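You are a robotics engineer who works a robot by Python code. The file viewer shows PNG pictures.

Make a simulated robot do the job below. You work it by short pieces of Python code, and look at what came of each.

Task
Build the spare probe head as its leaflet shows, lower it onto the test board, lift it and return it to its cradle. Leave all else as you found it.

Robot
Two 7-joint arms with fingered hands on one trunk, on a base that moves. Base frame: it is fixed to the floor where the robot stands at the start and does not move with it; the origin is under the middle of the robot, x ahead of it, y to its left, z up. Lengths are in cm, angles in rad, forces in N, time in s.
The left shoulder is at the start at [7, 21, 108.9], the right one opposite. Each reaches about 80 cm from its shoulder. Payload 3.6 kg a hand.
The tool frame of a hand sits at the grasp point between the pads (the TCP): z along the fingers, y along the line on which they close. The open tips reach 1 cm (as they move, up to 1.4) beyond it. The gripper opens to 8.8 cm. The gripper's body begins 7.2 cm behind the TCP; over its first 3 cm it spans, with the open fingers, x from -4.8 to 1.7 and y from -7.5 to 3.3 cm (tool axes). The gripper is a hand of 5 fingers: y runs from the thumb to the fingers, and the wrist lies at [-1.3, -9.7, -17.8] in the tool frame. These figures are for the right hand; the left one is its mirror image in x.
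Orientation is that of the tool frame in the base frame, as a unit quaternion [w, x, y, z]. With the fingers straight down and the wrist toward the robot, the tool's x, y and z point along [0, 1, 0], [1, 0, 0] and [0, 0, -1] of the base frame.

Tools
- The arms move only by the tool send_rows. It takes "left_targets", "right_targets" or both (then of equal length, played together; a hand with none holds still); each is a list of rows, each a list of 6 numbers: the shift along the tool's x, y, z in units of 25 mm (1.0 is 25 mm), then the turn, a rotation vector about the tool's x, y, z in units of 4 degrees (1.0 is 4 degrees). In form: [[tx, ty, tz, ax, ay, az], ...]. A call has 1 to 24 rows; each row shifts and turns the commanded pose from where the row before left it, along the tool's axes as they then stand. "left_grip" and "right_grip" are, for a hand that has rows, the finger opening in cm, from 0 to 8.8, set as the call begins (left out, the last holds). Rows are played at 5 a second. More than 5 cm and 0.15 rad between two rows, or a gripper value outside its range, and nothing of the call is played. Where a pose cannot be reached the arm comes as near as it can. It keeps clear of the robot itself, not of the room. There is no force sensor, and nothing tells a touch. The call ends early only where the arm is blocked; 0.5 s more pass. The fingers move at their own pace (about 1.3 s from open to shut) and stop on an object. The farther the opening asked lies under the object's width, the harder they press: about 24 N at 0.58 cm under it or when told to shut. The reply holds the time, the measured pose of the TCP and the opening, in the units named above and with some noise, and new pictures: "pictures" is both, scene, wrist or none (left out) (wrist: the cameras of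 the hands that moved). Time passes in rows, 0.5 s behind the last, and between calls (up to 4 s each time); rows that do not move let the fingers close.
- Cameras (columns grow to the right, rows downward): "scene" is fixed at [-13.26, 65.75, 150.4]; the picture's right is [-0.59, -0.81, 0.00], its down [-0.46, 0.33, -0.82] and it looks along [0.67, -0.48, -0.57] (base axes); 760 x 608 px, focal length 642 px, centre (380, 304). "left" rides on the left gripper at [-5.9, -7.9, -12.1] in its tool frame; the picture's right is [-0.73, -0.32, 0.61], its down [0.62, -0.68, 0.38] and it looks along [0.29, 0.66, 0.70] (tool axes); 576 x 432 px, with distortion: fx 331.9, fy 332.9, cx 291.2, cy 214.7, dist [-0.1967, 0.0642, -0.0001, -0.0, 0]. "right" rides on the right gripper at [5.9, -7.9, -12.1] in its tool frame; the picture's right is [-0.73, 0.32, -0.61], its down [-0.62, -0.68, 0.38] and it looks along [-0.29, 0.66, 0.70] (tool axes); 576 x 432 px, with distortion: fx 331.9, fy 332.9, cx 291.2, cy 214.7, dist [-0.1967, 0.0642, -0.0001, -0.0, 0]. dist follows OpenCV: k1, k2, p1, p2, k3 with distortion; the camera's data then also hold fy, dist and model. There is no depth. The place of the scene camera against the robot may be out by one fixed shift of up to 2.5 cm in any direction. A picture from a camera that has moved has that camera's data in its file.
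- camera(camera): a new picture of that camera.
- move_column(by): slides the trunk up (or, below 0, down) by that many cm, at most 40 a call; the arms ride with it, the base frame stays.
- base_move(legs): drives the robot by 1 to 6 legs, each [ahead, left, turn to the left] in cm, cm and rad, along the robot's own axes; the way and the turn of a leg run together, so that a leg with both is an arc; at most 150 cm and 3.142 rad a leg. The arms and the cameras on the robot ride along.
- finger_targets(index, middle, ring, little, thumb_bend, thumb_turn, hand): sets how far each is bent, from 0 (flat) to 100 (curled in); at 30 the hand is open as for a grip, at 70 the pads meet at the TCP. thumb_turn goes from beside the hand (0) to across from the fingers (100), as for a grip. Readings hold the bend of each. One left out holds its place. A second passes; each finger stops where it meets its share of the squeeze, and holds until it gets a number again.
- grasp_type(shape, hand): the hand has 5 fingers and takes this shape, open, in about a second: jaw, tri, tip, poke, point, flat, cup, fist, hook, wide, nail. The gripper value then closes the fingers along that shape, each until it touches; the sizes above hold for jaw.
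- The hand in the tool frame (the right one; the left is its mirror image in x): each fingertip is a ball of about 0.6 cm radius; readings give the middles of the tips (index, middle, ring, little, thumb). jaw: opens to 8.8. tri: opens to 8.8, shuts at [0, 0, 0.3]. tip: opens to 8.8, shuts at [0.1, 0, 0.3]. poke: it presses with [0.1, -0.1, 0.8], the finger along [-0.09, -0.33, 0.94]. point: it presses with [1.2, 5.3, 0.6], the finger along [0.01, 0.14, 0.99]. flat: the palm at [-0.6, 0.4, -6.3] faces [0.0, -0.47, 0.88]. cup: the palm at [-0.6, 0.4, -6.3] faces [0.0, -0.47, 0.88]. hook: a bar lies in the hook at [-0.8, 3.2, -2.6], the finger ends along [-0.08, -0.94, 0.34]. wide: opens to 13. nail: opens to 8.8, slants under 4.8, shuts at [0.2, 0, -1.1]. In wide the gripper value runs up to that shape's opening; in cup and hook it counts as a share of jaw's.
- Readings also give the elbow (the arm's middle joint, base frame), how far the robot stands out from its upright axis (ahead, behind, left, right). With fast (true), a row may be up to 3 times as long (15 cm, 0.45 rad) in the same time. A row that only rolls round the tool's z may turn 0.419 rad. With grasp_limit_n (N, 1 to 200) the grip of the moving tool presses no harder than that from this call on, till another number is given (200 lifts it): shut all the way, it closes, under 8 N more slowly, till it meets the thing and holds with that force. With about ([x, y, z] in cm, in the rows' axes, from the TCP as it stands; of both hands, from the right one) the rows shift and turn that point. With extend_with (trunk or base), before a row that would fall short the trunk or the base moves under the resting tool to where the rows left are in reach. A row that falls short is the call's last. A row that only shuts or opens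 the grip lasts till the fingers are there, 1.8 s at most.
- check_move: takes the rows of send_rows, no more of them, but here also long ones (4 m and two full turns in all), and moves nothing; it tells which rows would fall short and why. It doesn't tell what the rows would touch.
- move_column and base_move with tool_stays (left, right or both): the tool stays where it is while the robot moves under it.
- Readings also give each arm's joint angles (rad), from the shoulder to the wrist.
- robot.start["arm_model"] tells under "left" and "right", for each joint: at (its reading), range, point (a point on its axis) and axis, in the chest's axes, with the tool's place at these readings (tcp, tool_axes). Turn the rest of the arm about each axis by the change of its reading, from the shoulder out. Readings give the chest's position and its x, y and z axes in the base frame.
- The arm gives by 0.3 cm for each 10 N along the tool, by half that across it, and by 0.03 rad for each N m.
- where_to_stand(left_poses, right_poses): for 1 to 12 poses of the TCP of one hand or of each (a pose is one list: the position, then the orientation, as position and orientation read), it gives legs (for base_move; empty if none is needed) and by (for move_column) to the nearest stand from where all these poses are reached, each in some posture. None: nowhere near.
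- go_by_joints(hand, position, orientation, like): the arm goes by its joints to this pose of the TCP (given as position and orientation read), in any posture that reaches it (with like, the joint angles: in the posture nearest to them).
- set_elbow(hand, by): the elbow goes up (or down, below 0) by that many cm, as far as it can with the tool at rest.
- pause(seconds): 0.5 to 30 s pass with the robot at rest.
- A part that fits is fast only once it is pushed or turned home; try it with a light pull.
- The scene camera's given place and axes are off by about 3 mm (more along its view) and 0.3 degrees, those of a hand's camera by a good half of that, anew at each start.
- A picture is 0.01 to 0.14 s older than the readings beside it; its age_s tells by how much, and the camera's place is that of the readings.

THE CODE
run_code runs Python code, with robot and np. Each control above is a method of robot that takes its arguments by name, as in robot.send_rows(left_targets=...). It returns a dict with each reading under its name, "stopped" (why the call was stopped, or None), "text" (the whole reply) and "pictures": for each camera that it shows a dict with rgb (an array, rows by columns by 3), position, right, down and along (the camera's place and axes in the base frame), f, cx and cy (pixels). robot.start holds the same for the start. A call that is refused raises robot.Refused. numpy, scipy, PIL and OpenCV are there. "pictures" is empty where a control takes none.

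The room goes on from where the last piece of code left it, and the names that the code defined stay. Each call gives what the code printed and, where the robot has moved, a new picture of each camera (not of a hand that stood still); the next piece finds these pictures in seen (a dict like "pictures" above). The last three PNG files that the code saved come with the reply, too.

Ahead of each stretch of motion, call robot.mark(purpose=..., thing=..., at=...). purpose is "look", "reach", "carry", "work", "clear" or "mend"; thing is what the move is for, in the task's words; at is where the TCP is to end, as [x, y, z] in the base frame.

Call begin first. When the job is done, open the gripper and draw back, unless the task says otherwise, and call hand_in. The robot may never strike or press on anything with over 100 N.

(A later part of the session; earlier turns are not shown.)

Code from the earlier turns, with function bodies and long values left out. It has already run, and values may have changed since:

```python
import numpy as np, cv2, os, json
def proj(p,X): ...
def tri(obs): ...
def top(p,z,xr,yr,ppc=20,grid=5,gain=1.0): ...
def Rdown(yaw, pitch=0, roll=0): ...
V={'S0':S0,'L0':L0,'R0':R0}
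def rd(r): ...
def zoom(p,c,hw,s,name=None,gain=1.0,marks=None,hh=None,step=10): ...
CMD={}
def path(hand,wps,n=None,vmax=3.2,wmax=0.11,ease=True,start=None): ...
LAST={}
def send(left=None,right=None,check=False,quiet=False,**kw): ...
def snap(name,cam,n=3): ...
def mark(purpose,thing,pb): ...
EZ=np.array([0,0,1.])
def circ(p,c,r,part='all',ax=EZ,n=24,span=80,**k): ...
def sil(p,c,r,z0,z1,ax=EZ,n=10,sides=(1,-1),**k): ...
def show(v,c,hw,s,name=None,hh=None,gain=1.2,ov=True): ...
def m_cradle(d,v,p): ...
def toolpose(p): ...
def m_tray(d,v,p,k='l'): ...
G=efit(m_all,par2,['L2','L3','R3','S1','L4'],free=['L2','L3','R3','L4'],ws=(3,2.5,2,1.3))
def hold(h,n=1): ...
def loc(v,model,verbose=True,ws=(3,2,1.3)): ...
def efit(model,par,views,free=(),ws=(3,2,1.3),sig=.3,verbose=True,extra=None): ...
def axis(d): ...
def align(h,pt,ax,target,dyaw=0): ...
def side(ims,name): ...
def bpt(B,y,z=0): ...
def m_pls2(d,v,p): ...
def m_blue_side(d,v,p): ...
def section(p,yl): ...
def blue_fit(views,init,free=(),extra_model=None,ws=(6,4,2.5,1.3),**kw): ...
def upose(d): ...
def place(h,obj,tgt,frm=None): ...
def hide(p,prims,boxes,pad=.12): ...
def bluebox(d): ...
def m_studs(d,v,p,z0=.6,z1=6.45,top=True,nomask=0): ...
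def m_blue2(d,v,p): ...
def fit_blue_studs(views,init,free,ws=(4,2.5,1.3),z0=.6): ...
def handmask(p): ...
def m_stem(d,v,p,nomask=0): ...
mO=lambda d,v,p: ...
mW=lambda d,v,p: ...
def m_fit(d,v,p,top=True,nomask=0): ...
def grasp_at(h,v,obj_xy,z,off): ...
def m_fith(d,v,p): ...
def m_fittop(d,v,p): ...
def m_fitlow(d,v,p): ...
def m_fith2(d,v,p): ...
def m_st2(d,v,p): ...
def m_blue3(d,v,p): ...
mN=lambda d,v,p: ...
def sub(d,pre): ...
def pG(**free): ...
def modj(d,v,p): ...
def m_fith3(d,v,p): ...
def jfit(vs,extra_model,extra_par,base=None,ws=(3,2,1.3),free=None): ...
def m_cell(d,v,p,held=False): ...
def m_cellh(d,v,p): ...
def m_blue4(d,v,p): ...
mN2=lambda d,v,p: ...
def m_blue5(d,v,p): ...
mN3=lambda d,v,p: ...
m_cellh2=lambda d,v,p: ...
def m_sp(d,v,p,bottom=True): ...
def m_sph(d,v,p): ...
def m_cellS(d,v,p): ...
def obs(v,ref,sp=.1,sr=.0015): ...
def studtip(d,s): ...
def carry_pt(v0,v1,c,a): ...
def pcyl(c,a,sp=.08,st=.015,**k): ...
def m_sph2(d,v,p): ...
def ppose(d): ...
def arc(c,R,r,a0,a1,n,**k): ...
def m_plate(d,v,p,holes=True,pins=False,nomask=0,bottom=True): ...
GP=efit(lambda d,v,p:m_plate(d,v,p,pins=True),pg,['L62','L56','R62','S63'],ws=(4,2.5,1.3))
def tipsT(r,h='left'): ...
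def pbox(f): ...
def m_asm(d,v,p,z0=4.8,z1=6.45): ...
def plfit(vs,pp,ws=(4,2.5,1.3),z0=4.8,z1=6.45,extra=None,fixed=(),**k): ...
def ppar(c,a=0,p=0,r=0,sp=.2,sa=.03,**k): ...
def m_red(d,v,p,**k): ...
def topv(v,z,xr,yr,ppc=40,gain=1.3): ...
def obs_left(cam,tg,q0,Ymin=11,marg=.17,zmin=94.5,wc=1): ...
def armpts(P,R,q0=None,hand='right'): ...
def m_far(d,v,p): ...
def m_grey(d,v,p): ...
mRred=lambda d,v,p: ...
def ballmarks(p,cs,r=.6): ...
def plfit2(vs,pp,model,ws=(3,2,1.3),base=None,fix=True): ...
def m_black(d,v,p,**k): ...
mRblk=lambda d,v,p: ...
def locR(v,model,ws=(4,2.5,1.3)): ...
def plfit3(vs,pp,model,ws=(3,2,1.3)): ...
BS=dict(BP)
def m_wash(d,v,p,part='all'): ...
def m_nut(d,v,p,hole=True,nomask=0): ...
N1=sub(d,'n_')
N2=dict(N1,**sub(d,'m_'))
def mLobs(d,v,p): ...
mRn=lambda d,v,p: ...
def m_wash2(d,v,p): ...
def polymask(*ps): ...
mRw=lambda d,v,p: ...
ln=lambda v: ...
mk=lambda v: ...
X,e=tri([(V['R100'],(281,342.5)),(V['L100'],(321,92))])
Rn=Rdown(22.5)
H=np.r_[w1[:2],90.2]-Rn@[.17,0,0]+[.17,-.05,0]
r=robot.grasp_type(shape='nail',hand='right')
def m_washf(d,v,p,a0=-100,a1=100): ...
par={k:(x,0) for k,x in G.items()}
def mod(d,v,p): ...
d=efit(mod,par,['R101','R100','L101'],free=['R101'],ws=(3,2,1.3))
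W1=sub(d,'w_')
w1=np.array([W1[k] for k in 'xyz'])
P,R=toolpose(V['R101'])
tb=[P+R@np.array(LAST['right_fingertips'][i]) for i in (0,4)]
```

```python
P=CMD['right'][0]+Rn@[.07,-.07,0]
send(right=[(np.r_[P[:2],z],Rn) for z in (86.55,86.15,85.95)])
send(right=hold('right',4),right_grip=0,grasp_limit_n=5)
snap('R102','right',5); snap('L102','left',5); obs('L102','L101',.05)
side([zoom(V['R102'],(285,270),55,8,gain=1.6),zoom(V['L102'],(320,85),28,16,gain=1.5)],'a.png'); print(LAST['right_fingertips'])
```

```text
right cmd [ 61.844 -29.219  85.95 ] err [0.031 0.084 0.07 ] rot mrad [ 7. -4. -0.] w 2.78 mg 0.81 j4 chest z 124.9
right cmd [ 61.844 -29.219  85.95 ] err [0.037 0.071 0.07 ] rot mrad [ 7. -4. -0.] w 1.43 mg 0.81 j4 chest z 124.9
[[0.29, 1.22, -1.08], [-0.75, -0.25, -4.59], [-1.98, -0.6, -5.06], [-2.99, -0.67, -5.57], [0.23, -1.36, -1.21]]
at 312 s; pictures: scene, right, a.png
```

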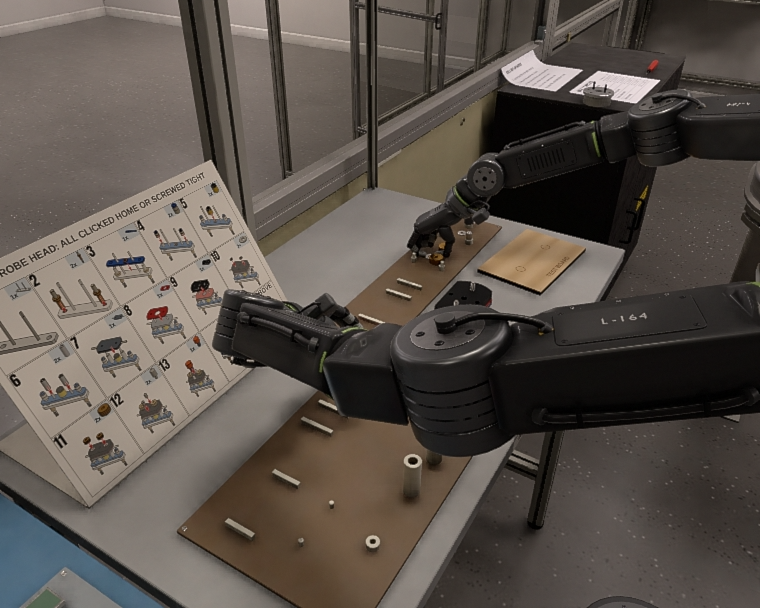

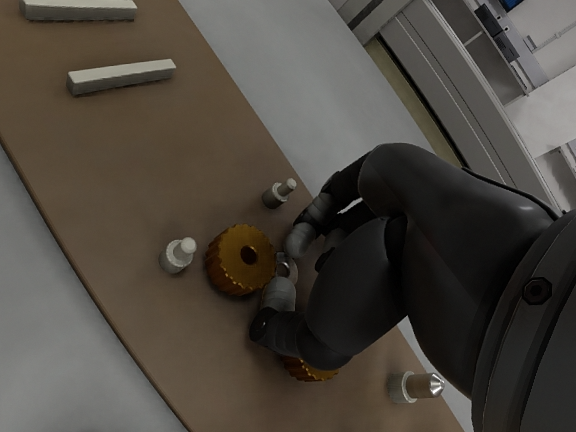

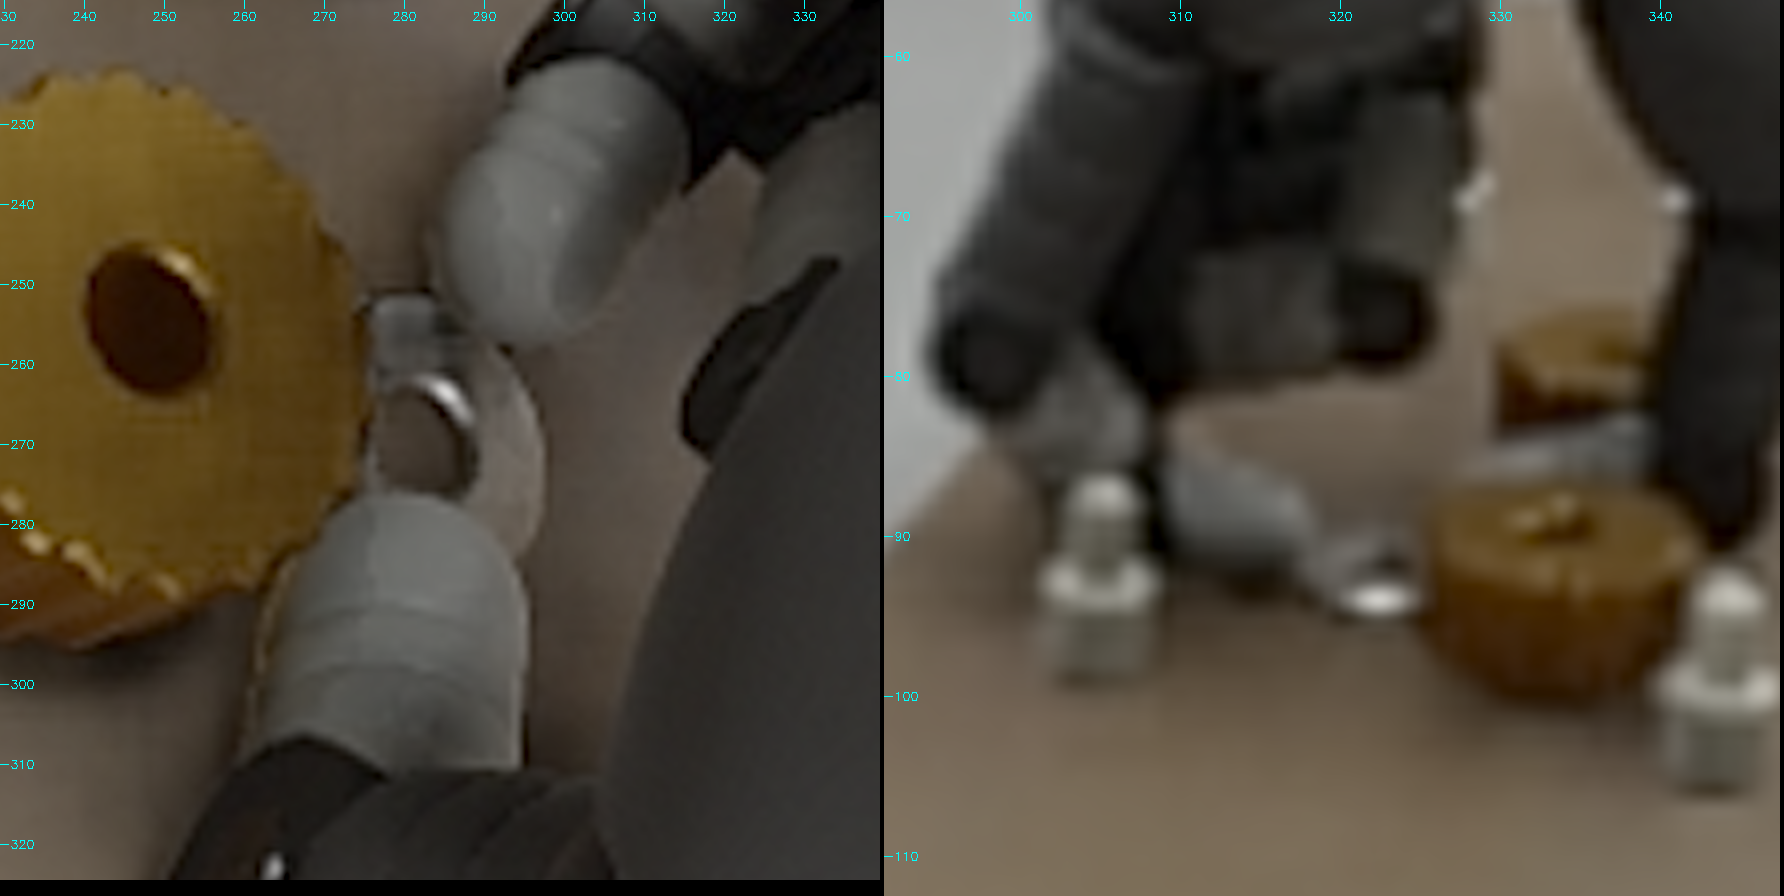

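```python
P=CMD['right'][0].copy()
mark('carry','first washer onto the left stud',(42.8,-.4,98.3))
send(right=[(P+[0,0,dz],Rn) for dz in (.8,1.6)])
snap('R103','right',5); snap('L103','left',5); obs('L103','L101',.05)
side([zoom(V['R103'],(280,272),55,8,gain=1.6),zoom(V['L103'],(320,82),28,16,gain=1.5)],'a.png'); print(LAST['right_fingertips'])
```

```text
right cmd [ 61.844 -29.219  87.55 ] err [-0.022  0.008  0.07 ] rot mrad [ 1.  1. -2.] w 1.32 mg 0.76 j3 chest z 124.9
[[0.25, 1.11, -1.04], [-0.77, -0.21, -4.82], [-2.05, -0.39, -5.4], [-3.15, -0.5, -5.78], [0.23, -1.36, -1.21]]
at 313 s; pictures: scene, right, a.png
```

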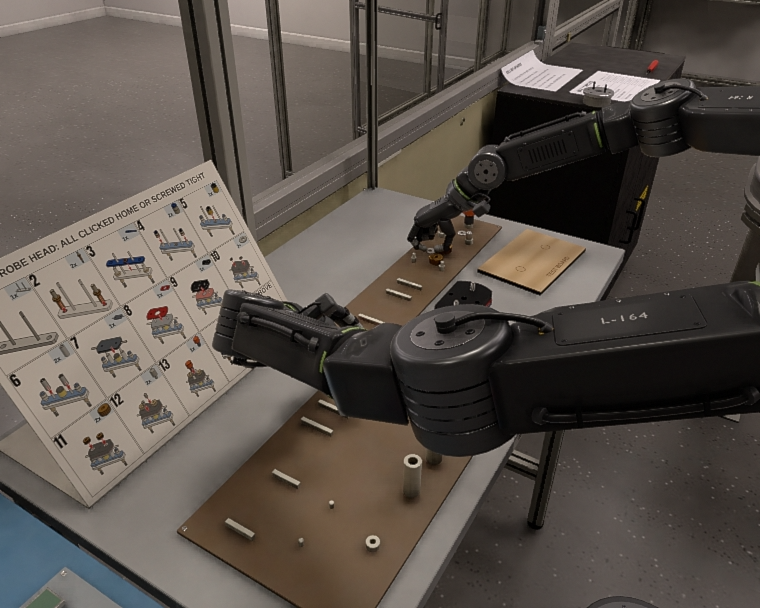

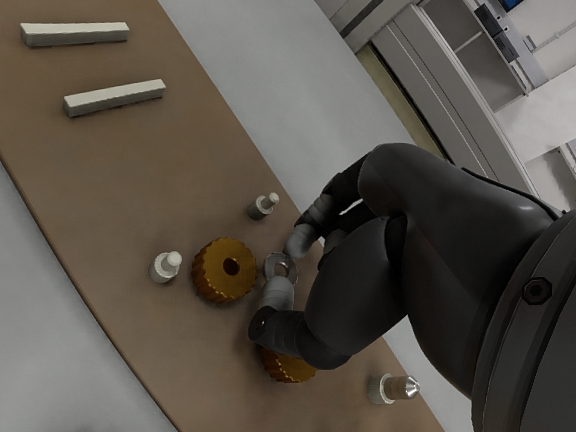

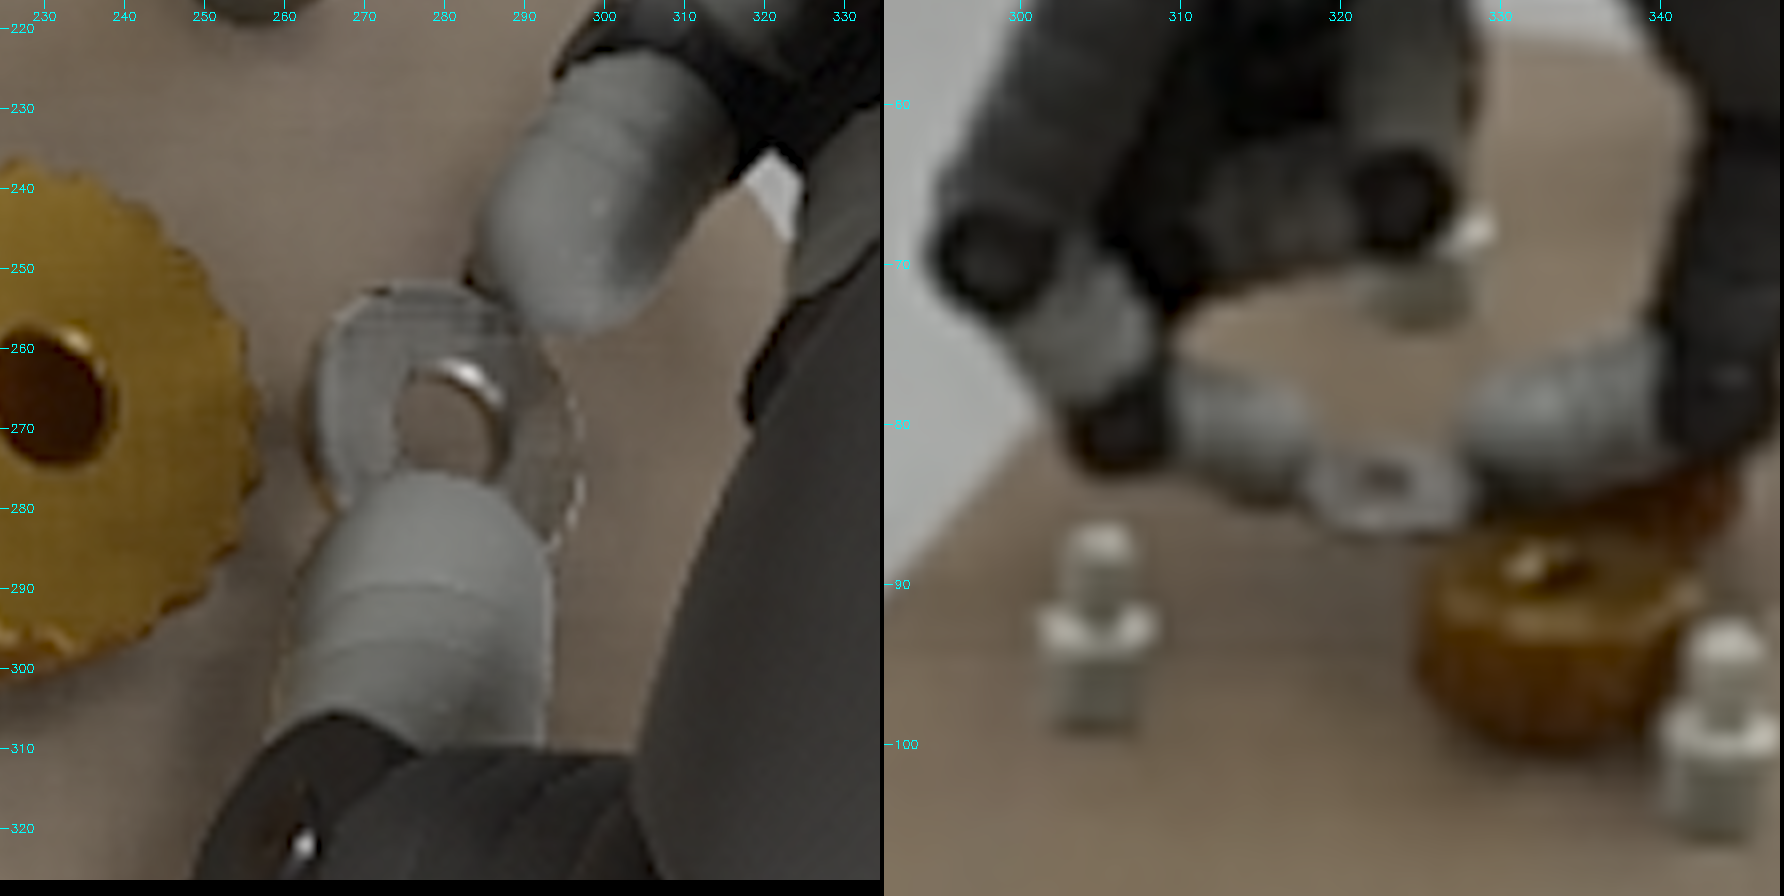

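```python
wk=dict(r=(.84,.005),t=(.15,.01),ri=(.355,.005))
NM=polymask([(255,330),(262,293),(268,279),(280,274),(290,278),(296,292),(300,300),(310,260),(400,200),(576,200),(576,432),(465,432),(400,335),(330,372),(245,360)],[(283,245),(295,215),(340,150),(400,150),(330,260),(296,260),(288,256)])
def m_washh(d,v,p):
    c=np.array([d['x'],d['y'],d['z']]); a=axis(d)
    if p['cam']=='right': return [circ(p,c,d['r'],'back',ax=a,n=16,span=90),circ(p,c-a*d['t'],d['r'],'front',ax=a,n=16,span=88),circ(p,c,d['ri'],'back',ax=a,n=9,span=110)]
    return [circ(p,c,d['r'],'back',ax=a,n=8,span=45,nomask=1),circ(p,c-a*d['t'],d['r'],'front',ax=a,n=12,span=70,nomask=1),circ(p,c-a*.04,d['ri'],ax=a,n=8,nomask=1,wt=.5)]
loc('L103',mLobs,False); V['R103']['mask']=NM
X,e=tri([(V['R103'],(281,269.5)),(V['L103'],(323,83.7))]); print(X,e)
par={k:(x,0) for k,x in G.items()}; par.update({'w_'+k:v for k,v in pcyl(X,EZ,.1,.08,**wk).items()})
d=efit(lambda d,v,p:m_washh(sub(d,'w_'),v,p)+(m_far(d,v,p)+m_nut(N1,v,p) if v=='R103' else []),par,['R103','L103'],free=['R103'],ws=(3,2,1.3)); W=sub(d,'w_')
c0=np.array([W[k] for k in 'xyz']); a0=axis(W); P,R=toolpose(V['R103']); wt_=(c0-P)@R; print(wt_,a0@R)
stL=bpt(G,2.8,7.97)
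H=stL+[.12,-.05,.15+.45]-Rn@wt_
rows=path('right',[CMD['right'][0]+[-.3,.3,4],np.array([55,-19,98.5]),np.array([46,-5,101.]),H+[.5,-.7,.6],H],n=22)
send(right=rows)
snap('R104','right',5); snap('L104','left',5); obs('L104','L101',.05); loc('L104',mLobs)
side([zoom(V['R104'],(270,272),65,7,gain=1.6),zoom(V['L104'],(505,115),32,14,gain=1.5)],'a.png'); print(LAST['right_fingertips'])
```

```text
[ 61.475 -29.016  88.244] [array([ 0.3, -0.2]), array([0.1, 0.1])]
R103 n90 med0.27 | L103 n28 med0.21
  w_x=61.549(16) w_y=-29.094(9) w_z=88.268(17) w_tx=-0.020(16) w_ty=0.009(19) w_r=0.838(4) w_t=0.153(10) w_ri=0.359(4)
   R103 dpose [ 0.009 -0.048  0.08 ] [ 2.5 -0.2 -1.9]
[ 0.239 -0.055 -0.635] [ 0.017 -0.015 -1.   ]
right cmd [43.023 -0.667 99.765] err [-0.151  0.119 -0.025] rot mrad [ 0.  3. -2.] w 1.32 mg 0.33 j6 chest z 125.03
L104 n259 med0.15
   L104 dpose [-0.015  0.066 -0.015] [-0.5 -0.2  0. ]
   tool [51.924 10.988 95.54 ] -cmd [-0.158 -0.198 -0.172] [-4.7  0.2 -4.2]
[[0.25, 1.11, -1.04], [-0.77, -0.21, -4.82], [-2.05, -0.39, -5.4], [-3.15, -0.5, -5.78], [0.23, -1.36, -1.21]]
at 319 s; pictures: scene, right, a.png
```

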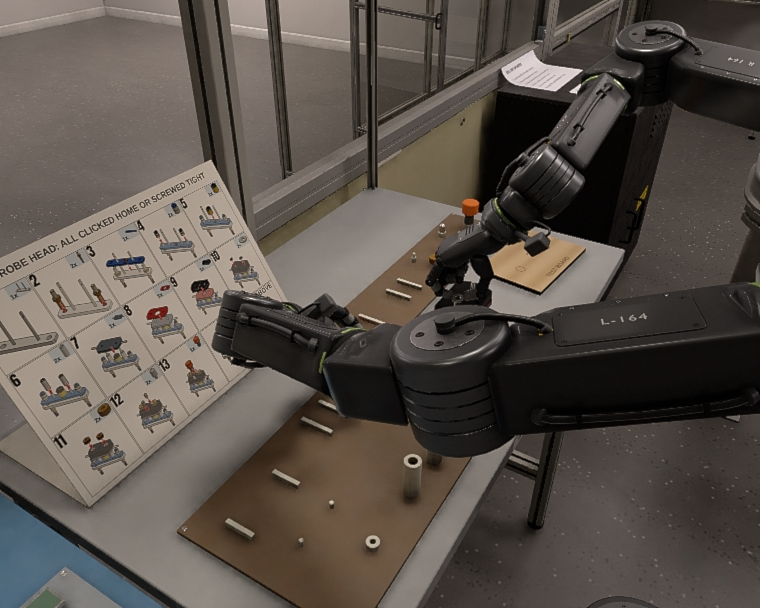

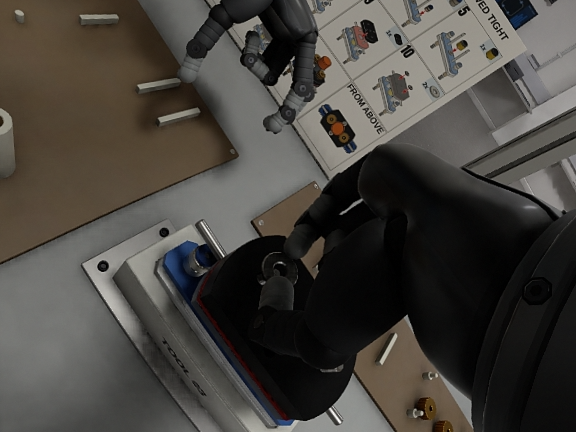

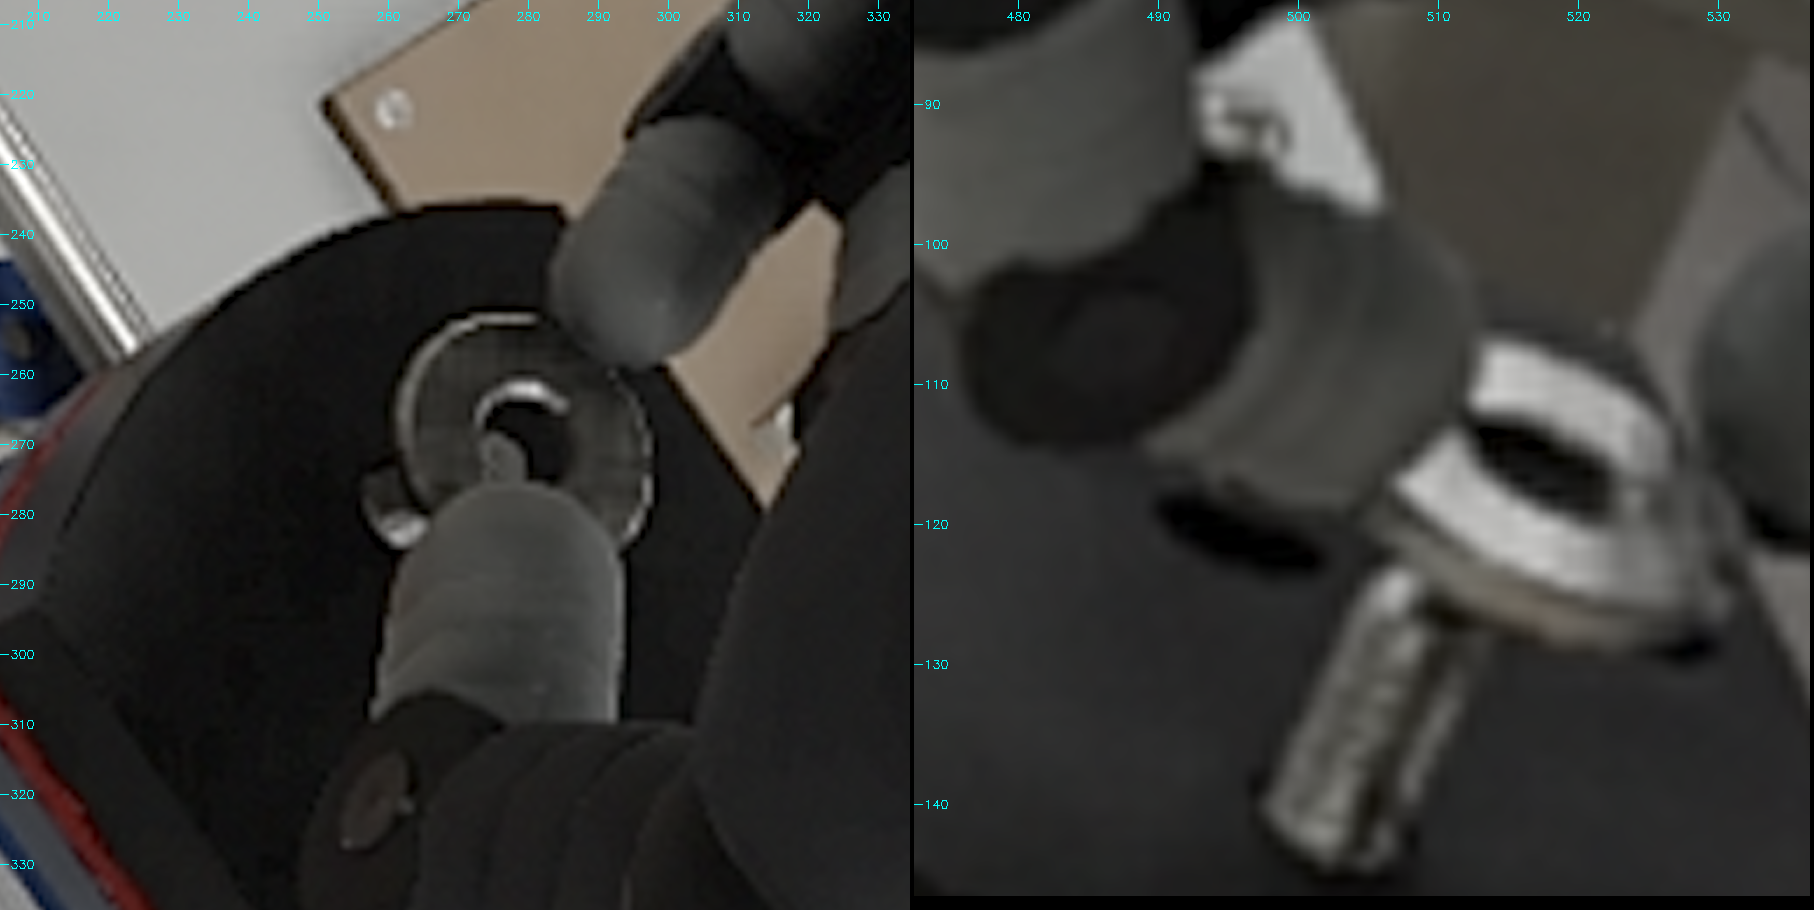

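```python
def mRasm(d,v,p): return hide(p,m_cradle(d,v,p)+m_tray(d,v,p)+m_far(d,v,p),[pbox(BS),pbox(GP)])+[q for q in m_plate(BS,v,p,holes=False)]
V['R104']['mask']=NM|polymask([(140,40),(320,0),(330,140),(260,140)])
efit(mRasm,{k:(x,0) for k,x in G.items()},['R104'],free=['R104'],ws=(4,2.5,1.3)); P,R=toolpose(V['R104']); print(P,P-CMD['right'][0])
X,e=tri([(V['R104'],(280,269)),(V['L104'],(517.3,116))]); print(X,e, P+R@wt_)
def m_washh(d,v,p):
    c=np.array([d['x'],d['y'],d['z']]); a=axis(d)
    if p['cam']=='right': return [circ(p,c,d['r'],'back',ax=a,n=16,span=90),circ(p,c-a*d['t'],d['r'],'front',ax=a,n=16,span=88),circ(p,c,d['ri'],'back',ax=a,n=9,span=110)]
    return [circ(p,c,d['r'],(125,190),ax=a,n=7,nomask=1),circ(p,c-a*d['t'],d['r'],'front',ax=a,n=12,span=60,nomask=1),circ(p,c-a*.04,d['ri'],ax=a,n=12,nomask=1),circ(p,c,d['r']-.03,'front',ax=a,n=12,span=50,nomask=1,wt=.5)]
W=efit(m_washh,pcyl(X,EZ,.1,.1,**wk),['R104','L104'],ws=(3,2,1.3))
c0=np.array([W[k] for k in 'xyz']); a0=axis(W); print(c0-a0*.15-stL)
side([show('R104',(275,272),35,12,gain=1.6),show('L104',(512,120),24,18,gain=1.5)],'a.png'); print(proj(V['R104'],stL),proj(V['L104'],stL))
```

```text
R104 n123 med0.17
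   R104 dpose [0.058 0.047 0.132] [-3.2  1.5 -0.8]
[42.852 -0.563 99.818] [-0.171  0.104  0.052]
[ 42.607  -0.273 100.497] [array([ 0.1, -0. ]), array([0. , 0.1])] [ 42.714  -0.36  100.452]
R104 n29 med0.28 | L104 n38 med0.30
  x=42.556(5) y=-0.250(6) z=100.574(5) tx=-0.090(11) ty=0.097(11) r=0.843(4) t=0.131(8) ri=0.361(4)
[-0.192  0.152  0.625]
[[275.06  273.719]] [[509.641 124.892]]
at 319 s; pictures: a.png
```

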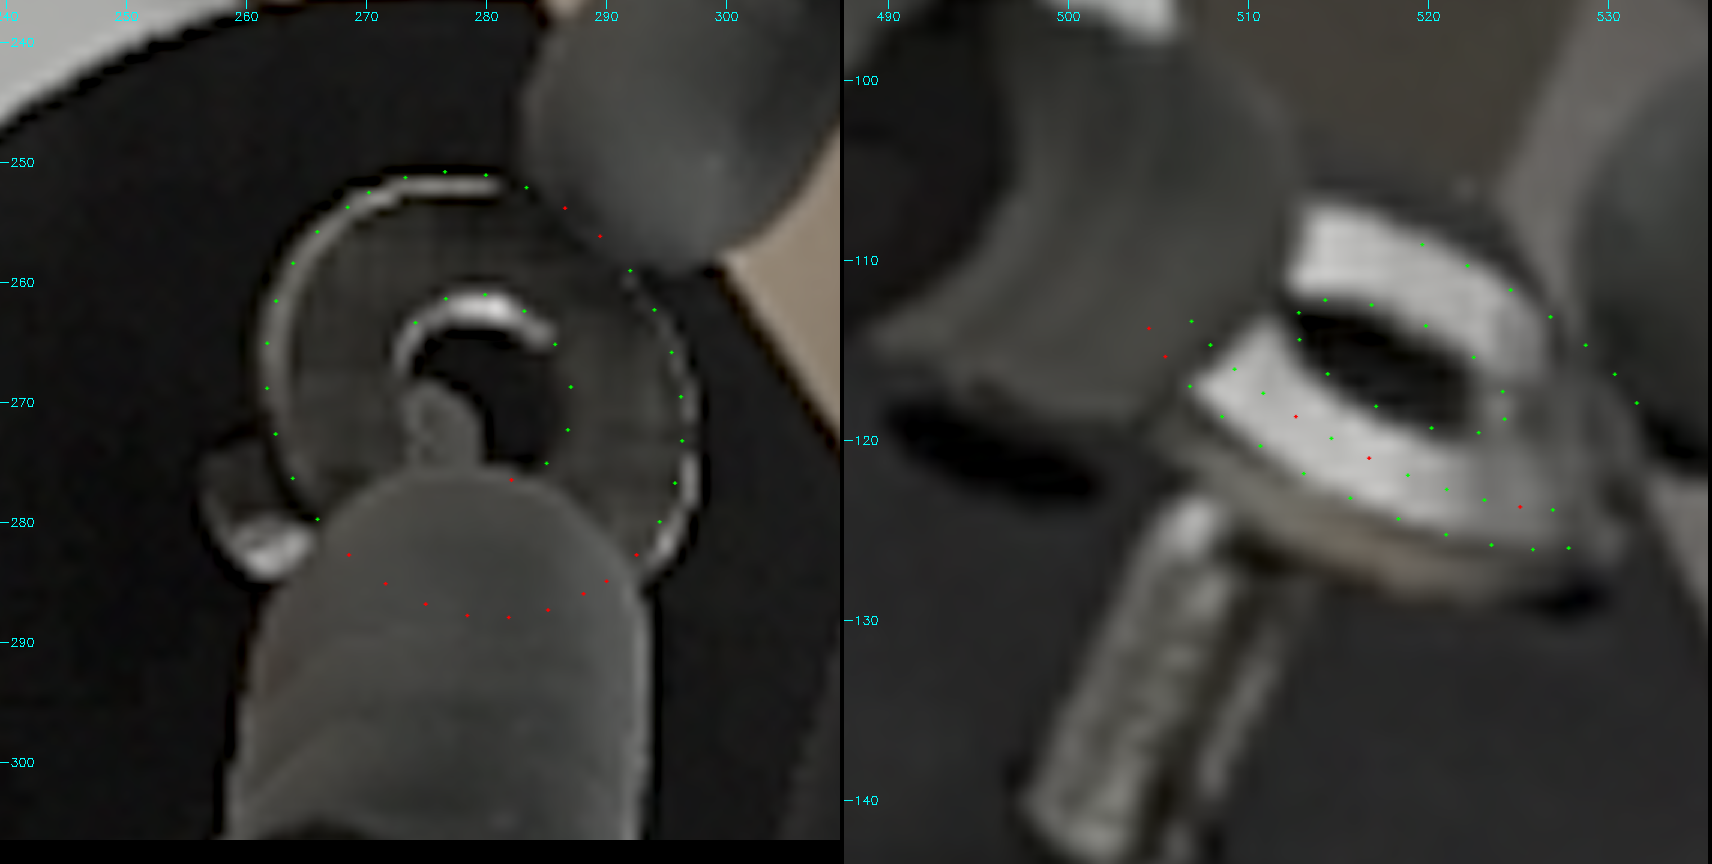

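```python
c=np.array([42.7,-0.35,100.1])
side([show('R104',c,60,7,ov=False),show('L104',c,60,7,ov=False)],'a.png')
side([V['R104']['rgb'],V['L104']['rgb']],'b.png')
```

```text
at 319 s; pictures: a.png, b.png
```

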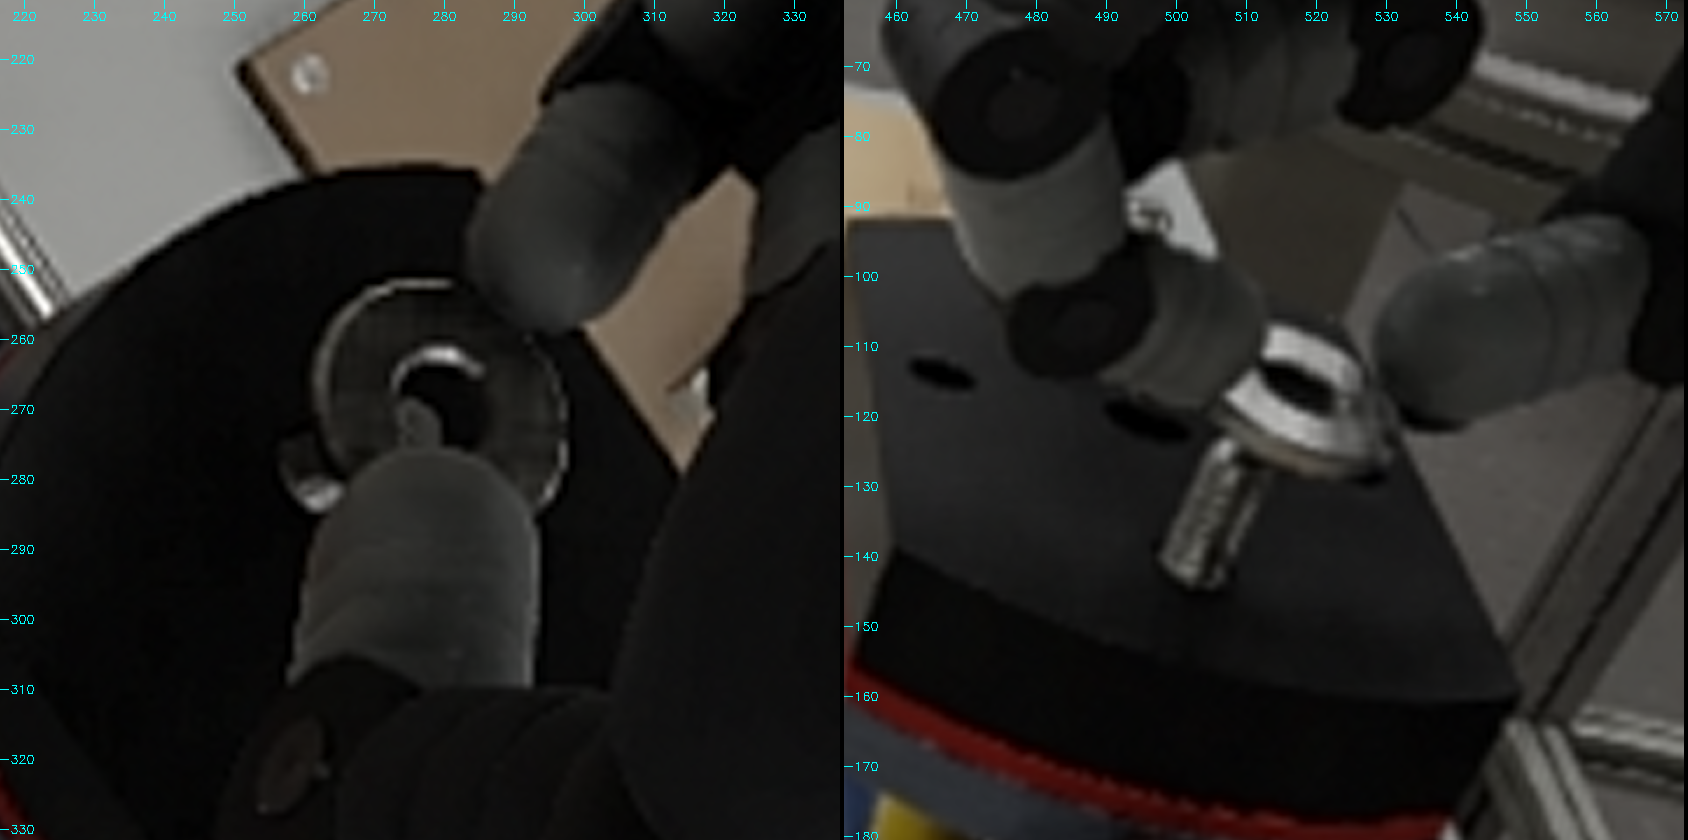

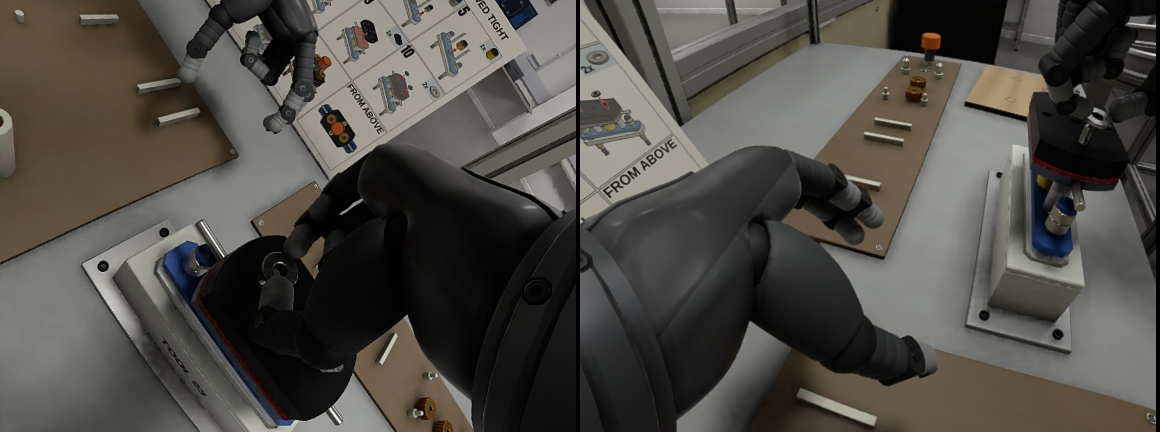

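```python
def m_w2(d,v,p):
    c=np.array([d['x'],d['y'],d['z']]); a=axis(d)
    if p['cam']=='right': return [circ(p,c,d['r'],(75,190),ax=a,n=10,nomask=1),circ(p,c,d['r'],(235,300),ax=a,n=7,nomask=1),circ(p,c,d['ri'],'back',ax=a,n=9,span=80,nomask=1)]
    return [circ(p,c,d['r'],(140,185),ax=a,n=6,nomask=1),circ(p,c-a*d['t'],d['r'],'front',ax=a,n=12,span=60,nomask=1),circ(p,c,d['ri'],ax=a,n=12,nomask=1),circ(p,c,d['r'],'front',ax=a,n=12,span=40,nomask=1,wt=.5)]
def ringmarks(v,c,a,r,t,ri):
    p=V[v]; return [(proj(p,circ(p,c,r,ax=a,n=40)['P']),(0,255,0)),(proj(p,circ(p,c-a*t,r,'front',ax=a,n=20)['P']),(255,0,0)),(proj(p,circ(p,c,ri,ax=a,n=20)['P']),(0,255,255))]
c0=np.array([42.607,-0.273,100.497]); a0=np.array([-.05,.05,1]); a0/=np.linalg.norm(a0)
ims=[]
for v in ['R104','L104']:
    p=V[v]
    mk=ringmarks(v,c0,a0,.84,.15,.36)+[(proj(p,circ(p,stL,.292,n=16)['P']),(255,0,255)),(proj(p,sil(p,stL,.292,-1.08,0)['P']),(255,0,255))]
    ims.append(zoom(p,proj(p,[42.7,-.35,100])[0],32,14,gain=1.4,marks=mk))
side(ims,'a.png'); print(stL)
```

```text
[42.761 -0.417 99.8  ]
at 319 s; pictures: a.png
```

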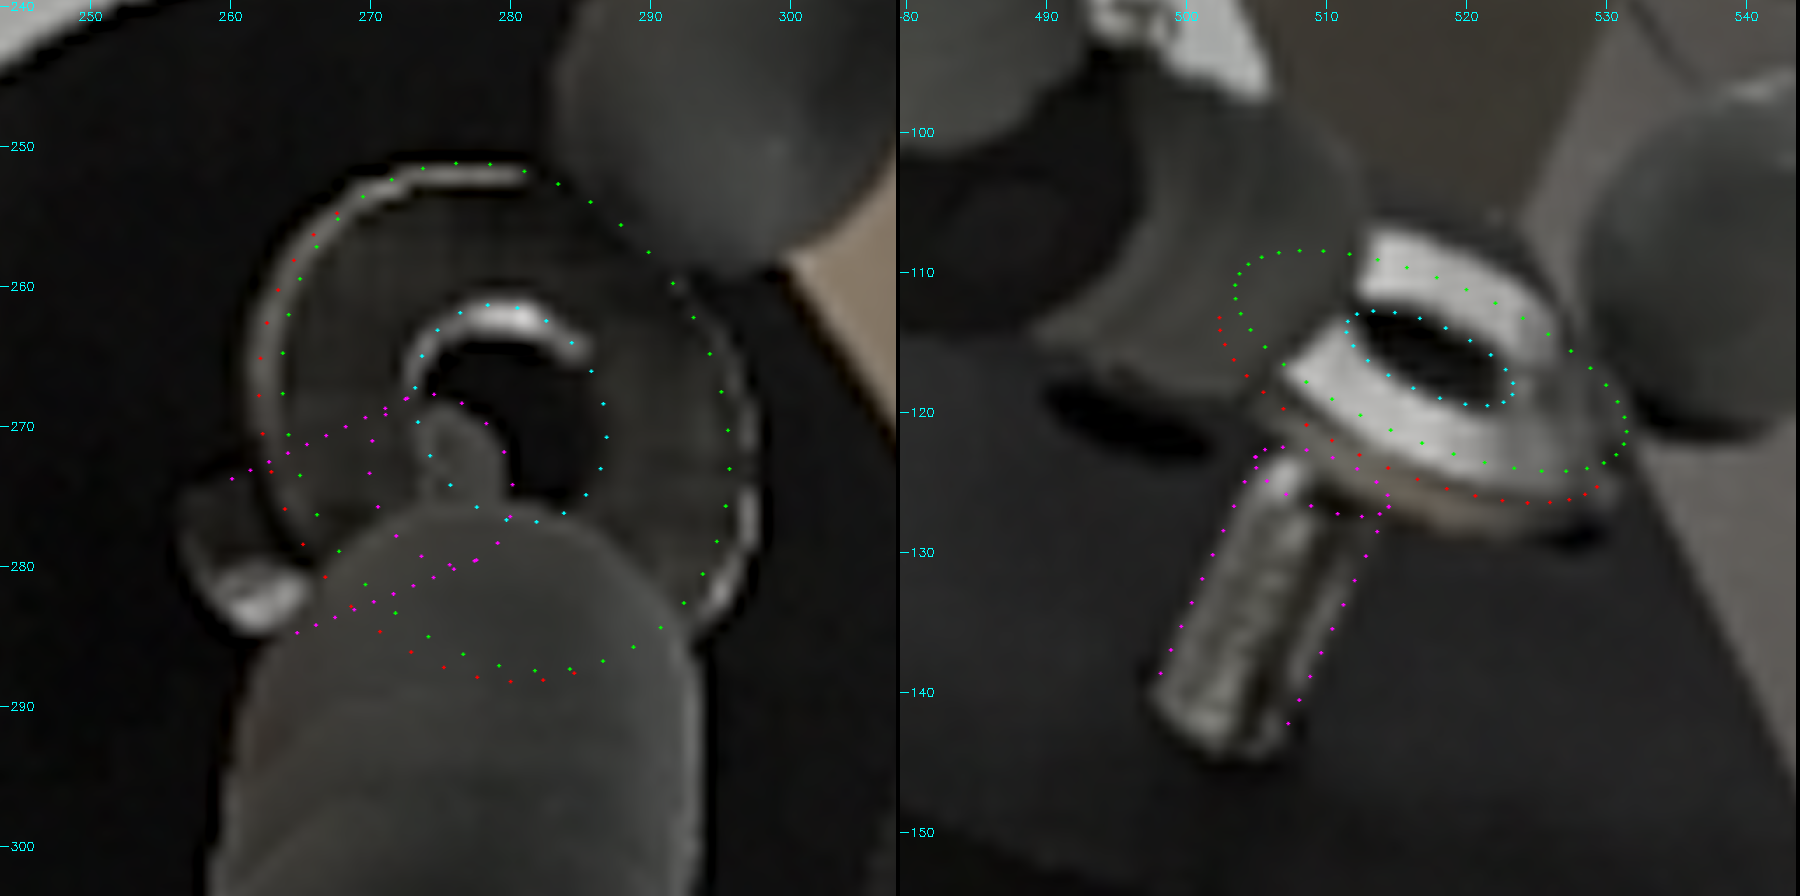

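```python
from scipy.optimize import least_squares
def dring(p,c,a,r,uv):
    q=proj(p,circ(p,c,r,ax=a,n=720)['P']); return np.min(np.linalg.norm(q[None]-np.array(uv)[:,None],axis=2),axis=1)
Lt=[(513.5,107),(518,108.2),(522,110.1),(525,112.5),(507,117),(510.5,120.4),(515,123.1),(520,124.8)]
Lb=[(516,127.2),(521,128.6),(526,128.2)]
Li=[(513,111.9),(516,112.3),(521,115),(519,119.3),(514,116.6)]
Rt=[(280,251.4),(276,251.3),(297.7,270),(297.7,277),(295.3,283.7),(295.5,263)]
Rb=[(261.1,265),(262.3,259.5),(265,255.8),(262,273)]
Ri=[(273,266),(275.5,262.2),(279.5,260.7),(283.5,262),(285.7,264.3)]
def rs(x):
    c=x[:3]; a=np.r_[x[3:5],1]; a/=np.linalg.norm(a); r,t,ri=x[5:8]; L=V['L104']; R=V['R104']
    return np.r_[dring(L,c,a,r,Lt),dring(L,c-a*t,a,r,Lb),dring(L,c,a,ri,Li),dring(R,c,a,r,Rt),dring(R,c-a*t,a,r,Rb),dring(R,c,a,ri,Ri),(r-.84)/.03,(t-.15)/.03,(ri-.36)/.02]
s=least_squares(rs,np.r_[c0,-.05,.15,.84,.15,.36],diff_step=None,x_scale=.01,method='lm',ftol=1e-9); x=s.x; print(x,np.abs(s.fun).mean())
import scipy.optimize as so
s2=so.minimize(lambda x:(rs(x)**2).sum(),x,method='Powell'); x=s2.x; print(x,s2.fun)
cw=x[:3]; aw=np.r_[x[3:5],1]; aw/=np.linalg.norm(aw)
ims=[]
for v in ['R104','L104']:
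    p=V[v]
    mk=ringmarks(v,cw,aw,*x[5:8])+[(proj(p,circ(p,stL,.292,n=16)['P']),(255,0,255)),(proj(p,sil(p,stL,.292,-1.08,0)['P']),(255,0,255))]
    ims.append(zoom(p,proj(p,[42.7,-.35,100])[0],32,14,gain=1.4,marks=mk))
side(ims,'a.png')
```

```text
[ 42.618  -0.279 100.51   -0.117   0.179   0.876   0.166   0.365] 0.36959815417834807
[ 42.618  -0.279 100.51   -0.117   0.179   0.876   0.166   0.365] 7.7191162302570815
at 319 s; pictures: a.png
```

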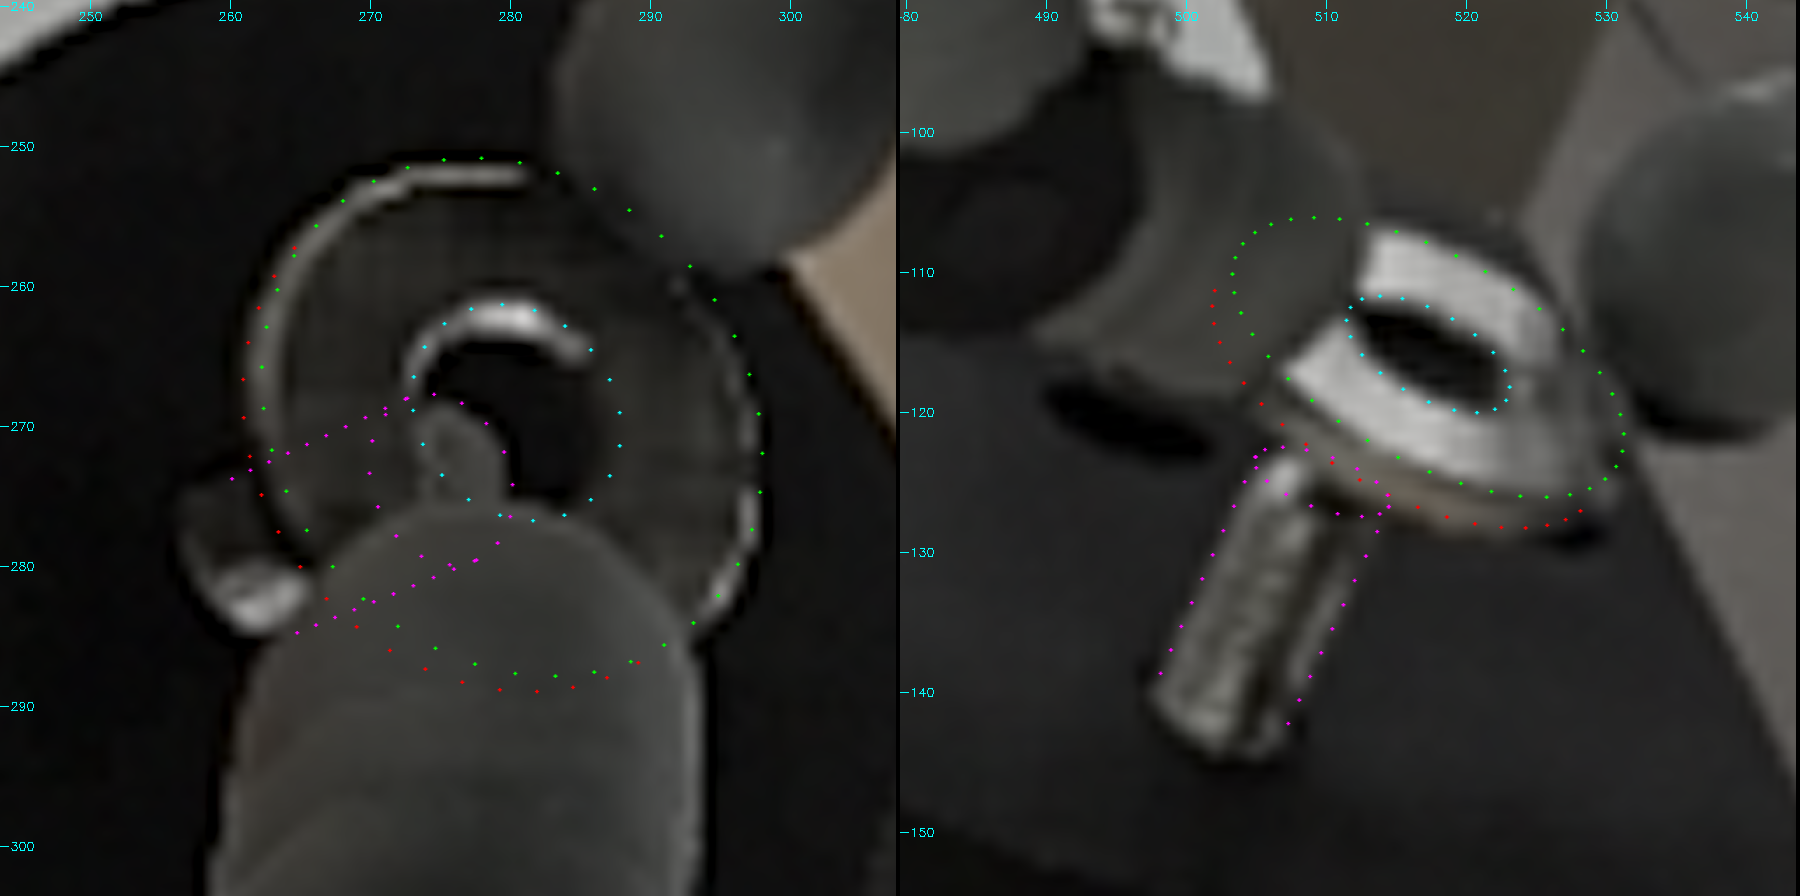

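```python
pt=cw-aw*.08; ah=EZ+.65*(aw-EZ); ah/=np.linalg.norm(ah)
T=align('right',pt,ah,stL+[0,0,.38]); print(T[0]-CMD['right'][0])
mark('carry','washer',T[0]-[0,0,1.3])
send(right=path('right',[T],n=3)+[T])
snap('R105','right'); snap('L105','left'); obs('L105','L104'); loc('L105',mLobs)
V['R105']['mask']=NM; efit(mRasm,{k:(x,0) for k,x in G.items()},['R105'],free=['R105'],ws=(4,2.5,1.3)); P,R=toolpose(V['R105']); print(P-CMD['right'][0])
c1,a1=carry_pt('R104','R105',cw,aw); print(c1,a1,c1-a1*.08-stL)
ims=[]
for v in ['R105','L105']:
    p=V[v]
    mk=ringmarks(v,c1,a1,*x[5:8])+[(proj(p,circ(p,stL,.292,n=16)['P']),(255,0,255)),(proj(p,sil(p,stL,.292,-1.08,0)['P']),(255,0,255))]
    ims.append(zoom(p,proj(p,[42.7,-.35,100])[0],32,14,gain=1.4,marks=mk))
side(ims,'a.png')
```

```text
[ 0.081 -0.043 -0.318]
right cmd [43.104 -0.71  99.448] err [ 0.066 -0.005  0.062] rot mrad [ 1. -4. -2.] w 1.29 mg 0.46 j6 chest z 124.71
L105 n261 med0.17
   L105 dpose [ 0.01  -0.011 -0.007] [ 0.1  0.3 -0. ]
   tool [51.929 10.979 95.531] -cmd [-0.152 -0.207 -0.181] [-4.6  0.6 -4.2]
R105 n109 med0.14
   R105 dpose [0.055 0.045 0.017] [-6.   2.3 -1.6]
[0.013 0.004 0.007]
[ 42.932  -0.503 100.188] [-0.047  0.063  0.997] [ 0.176 -0.091  0.309]
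at 320 s; pictures: scene, right, a.png
```

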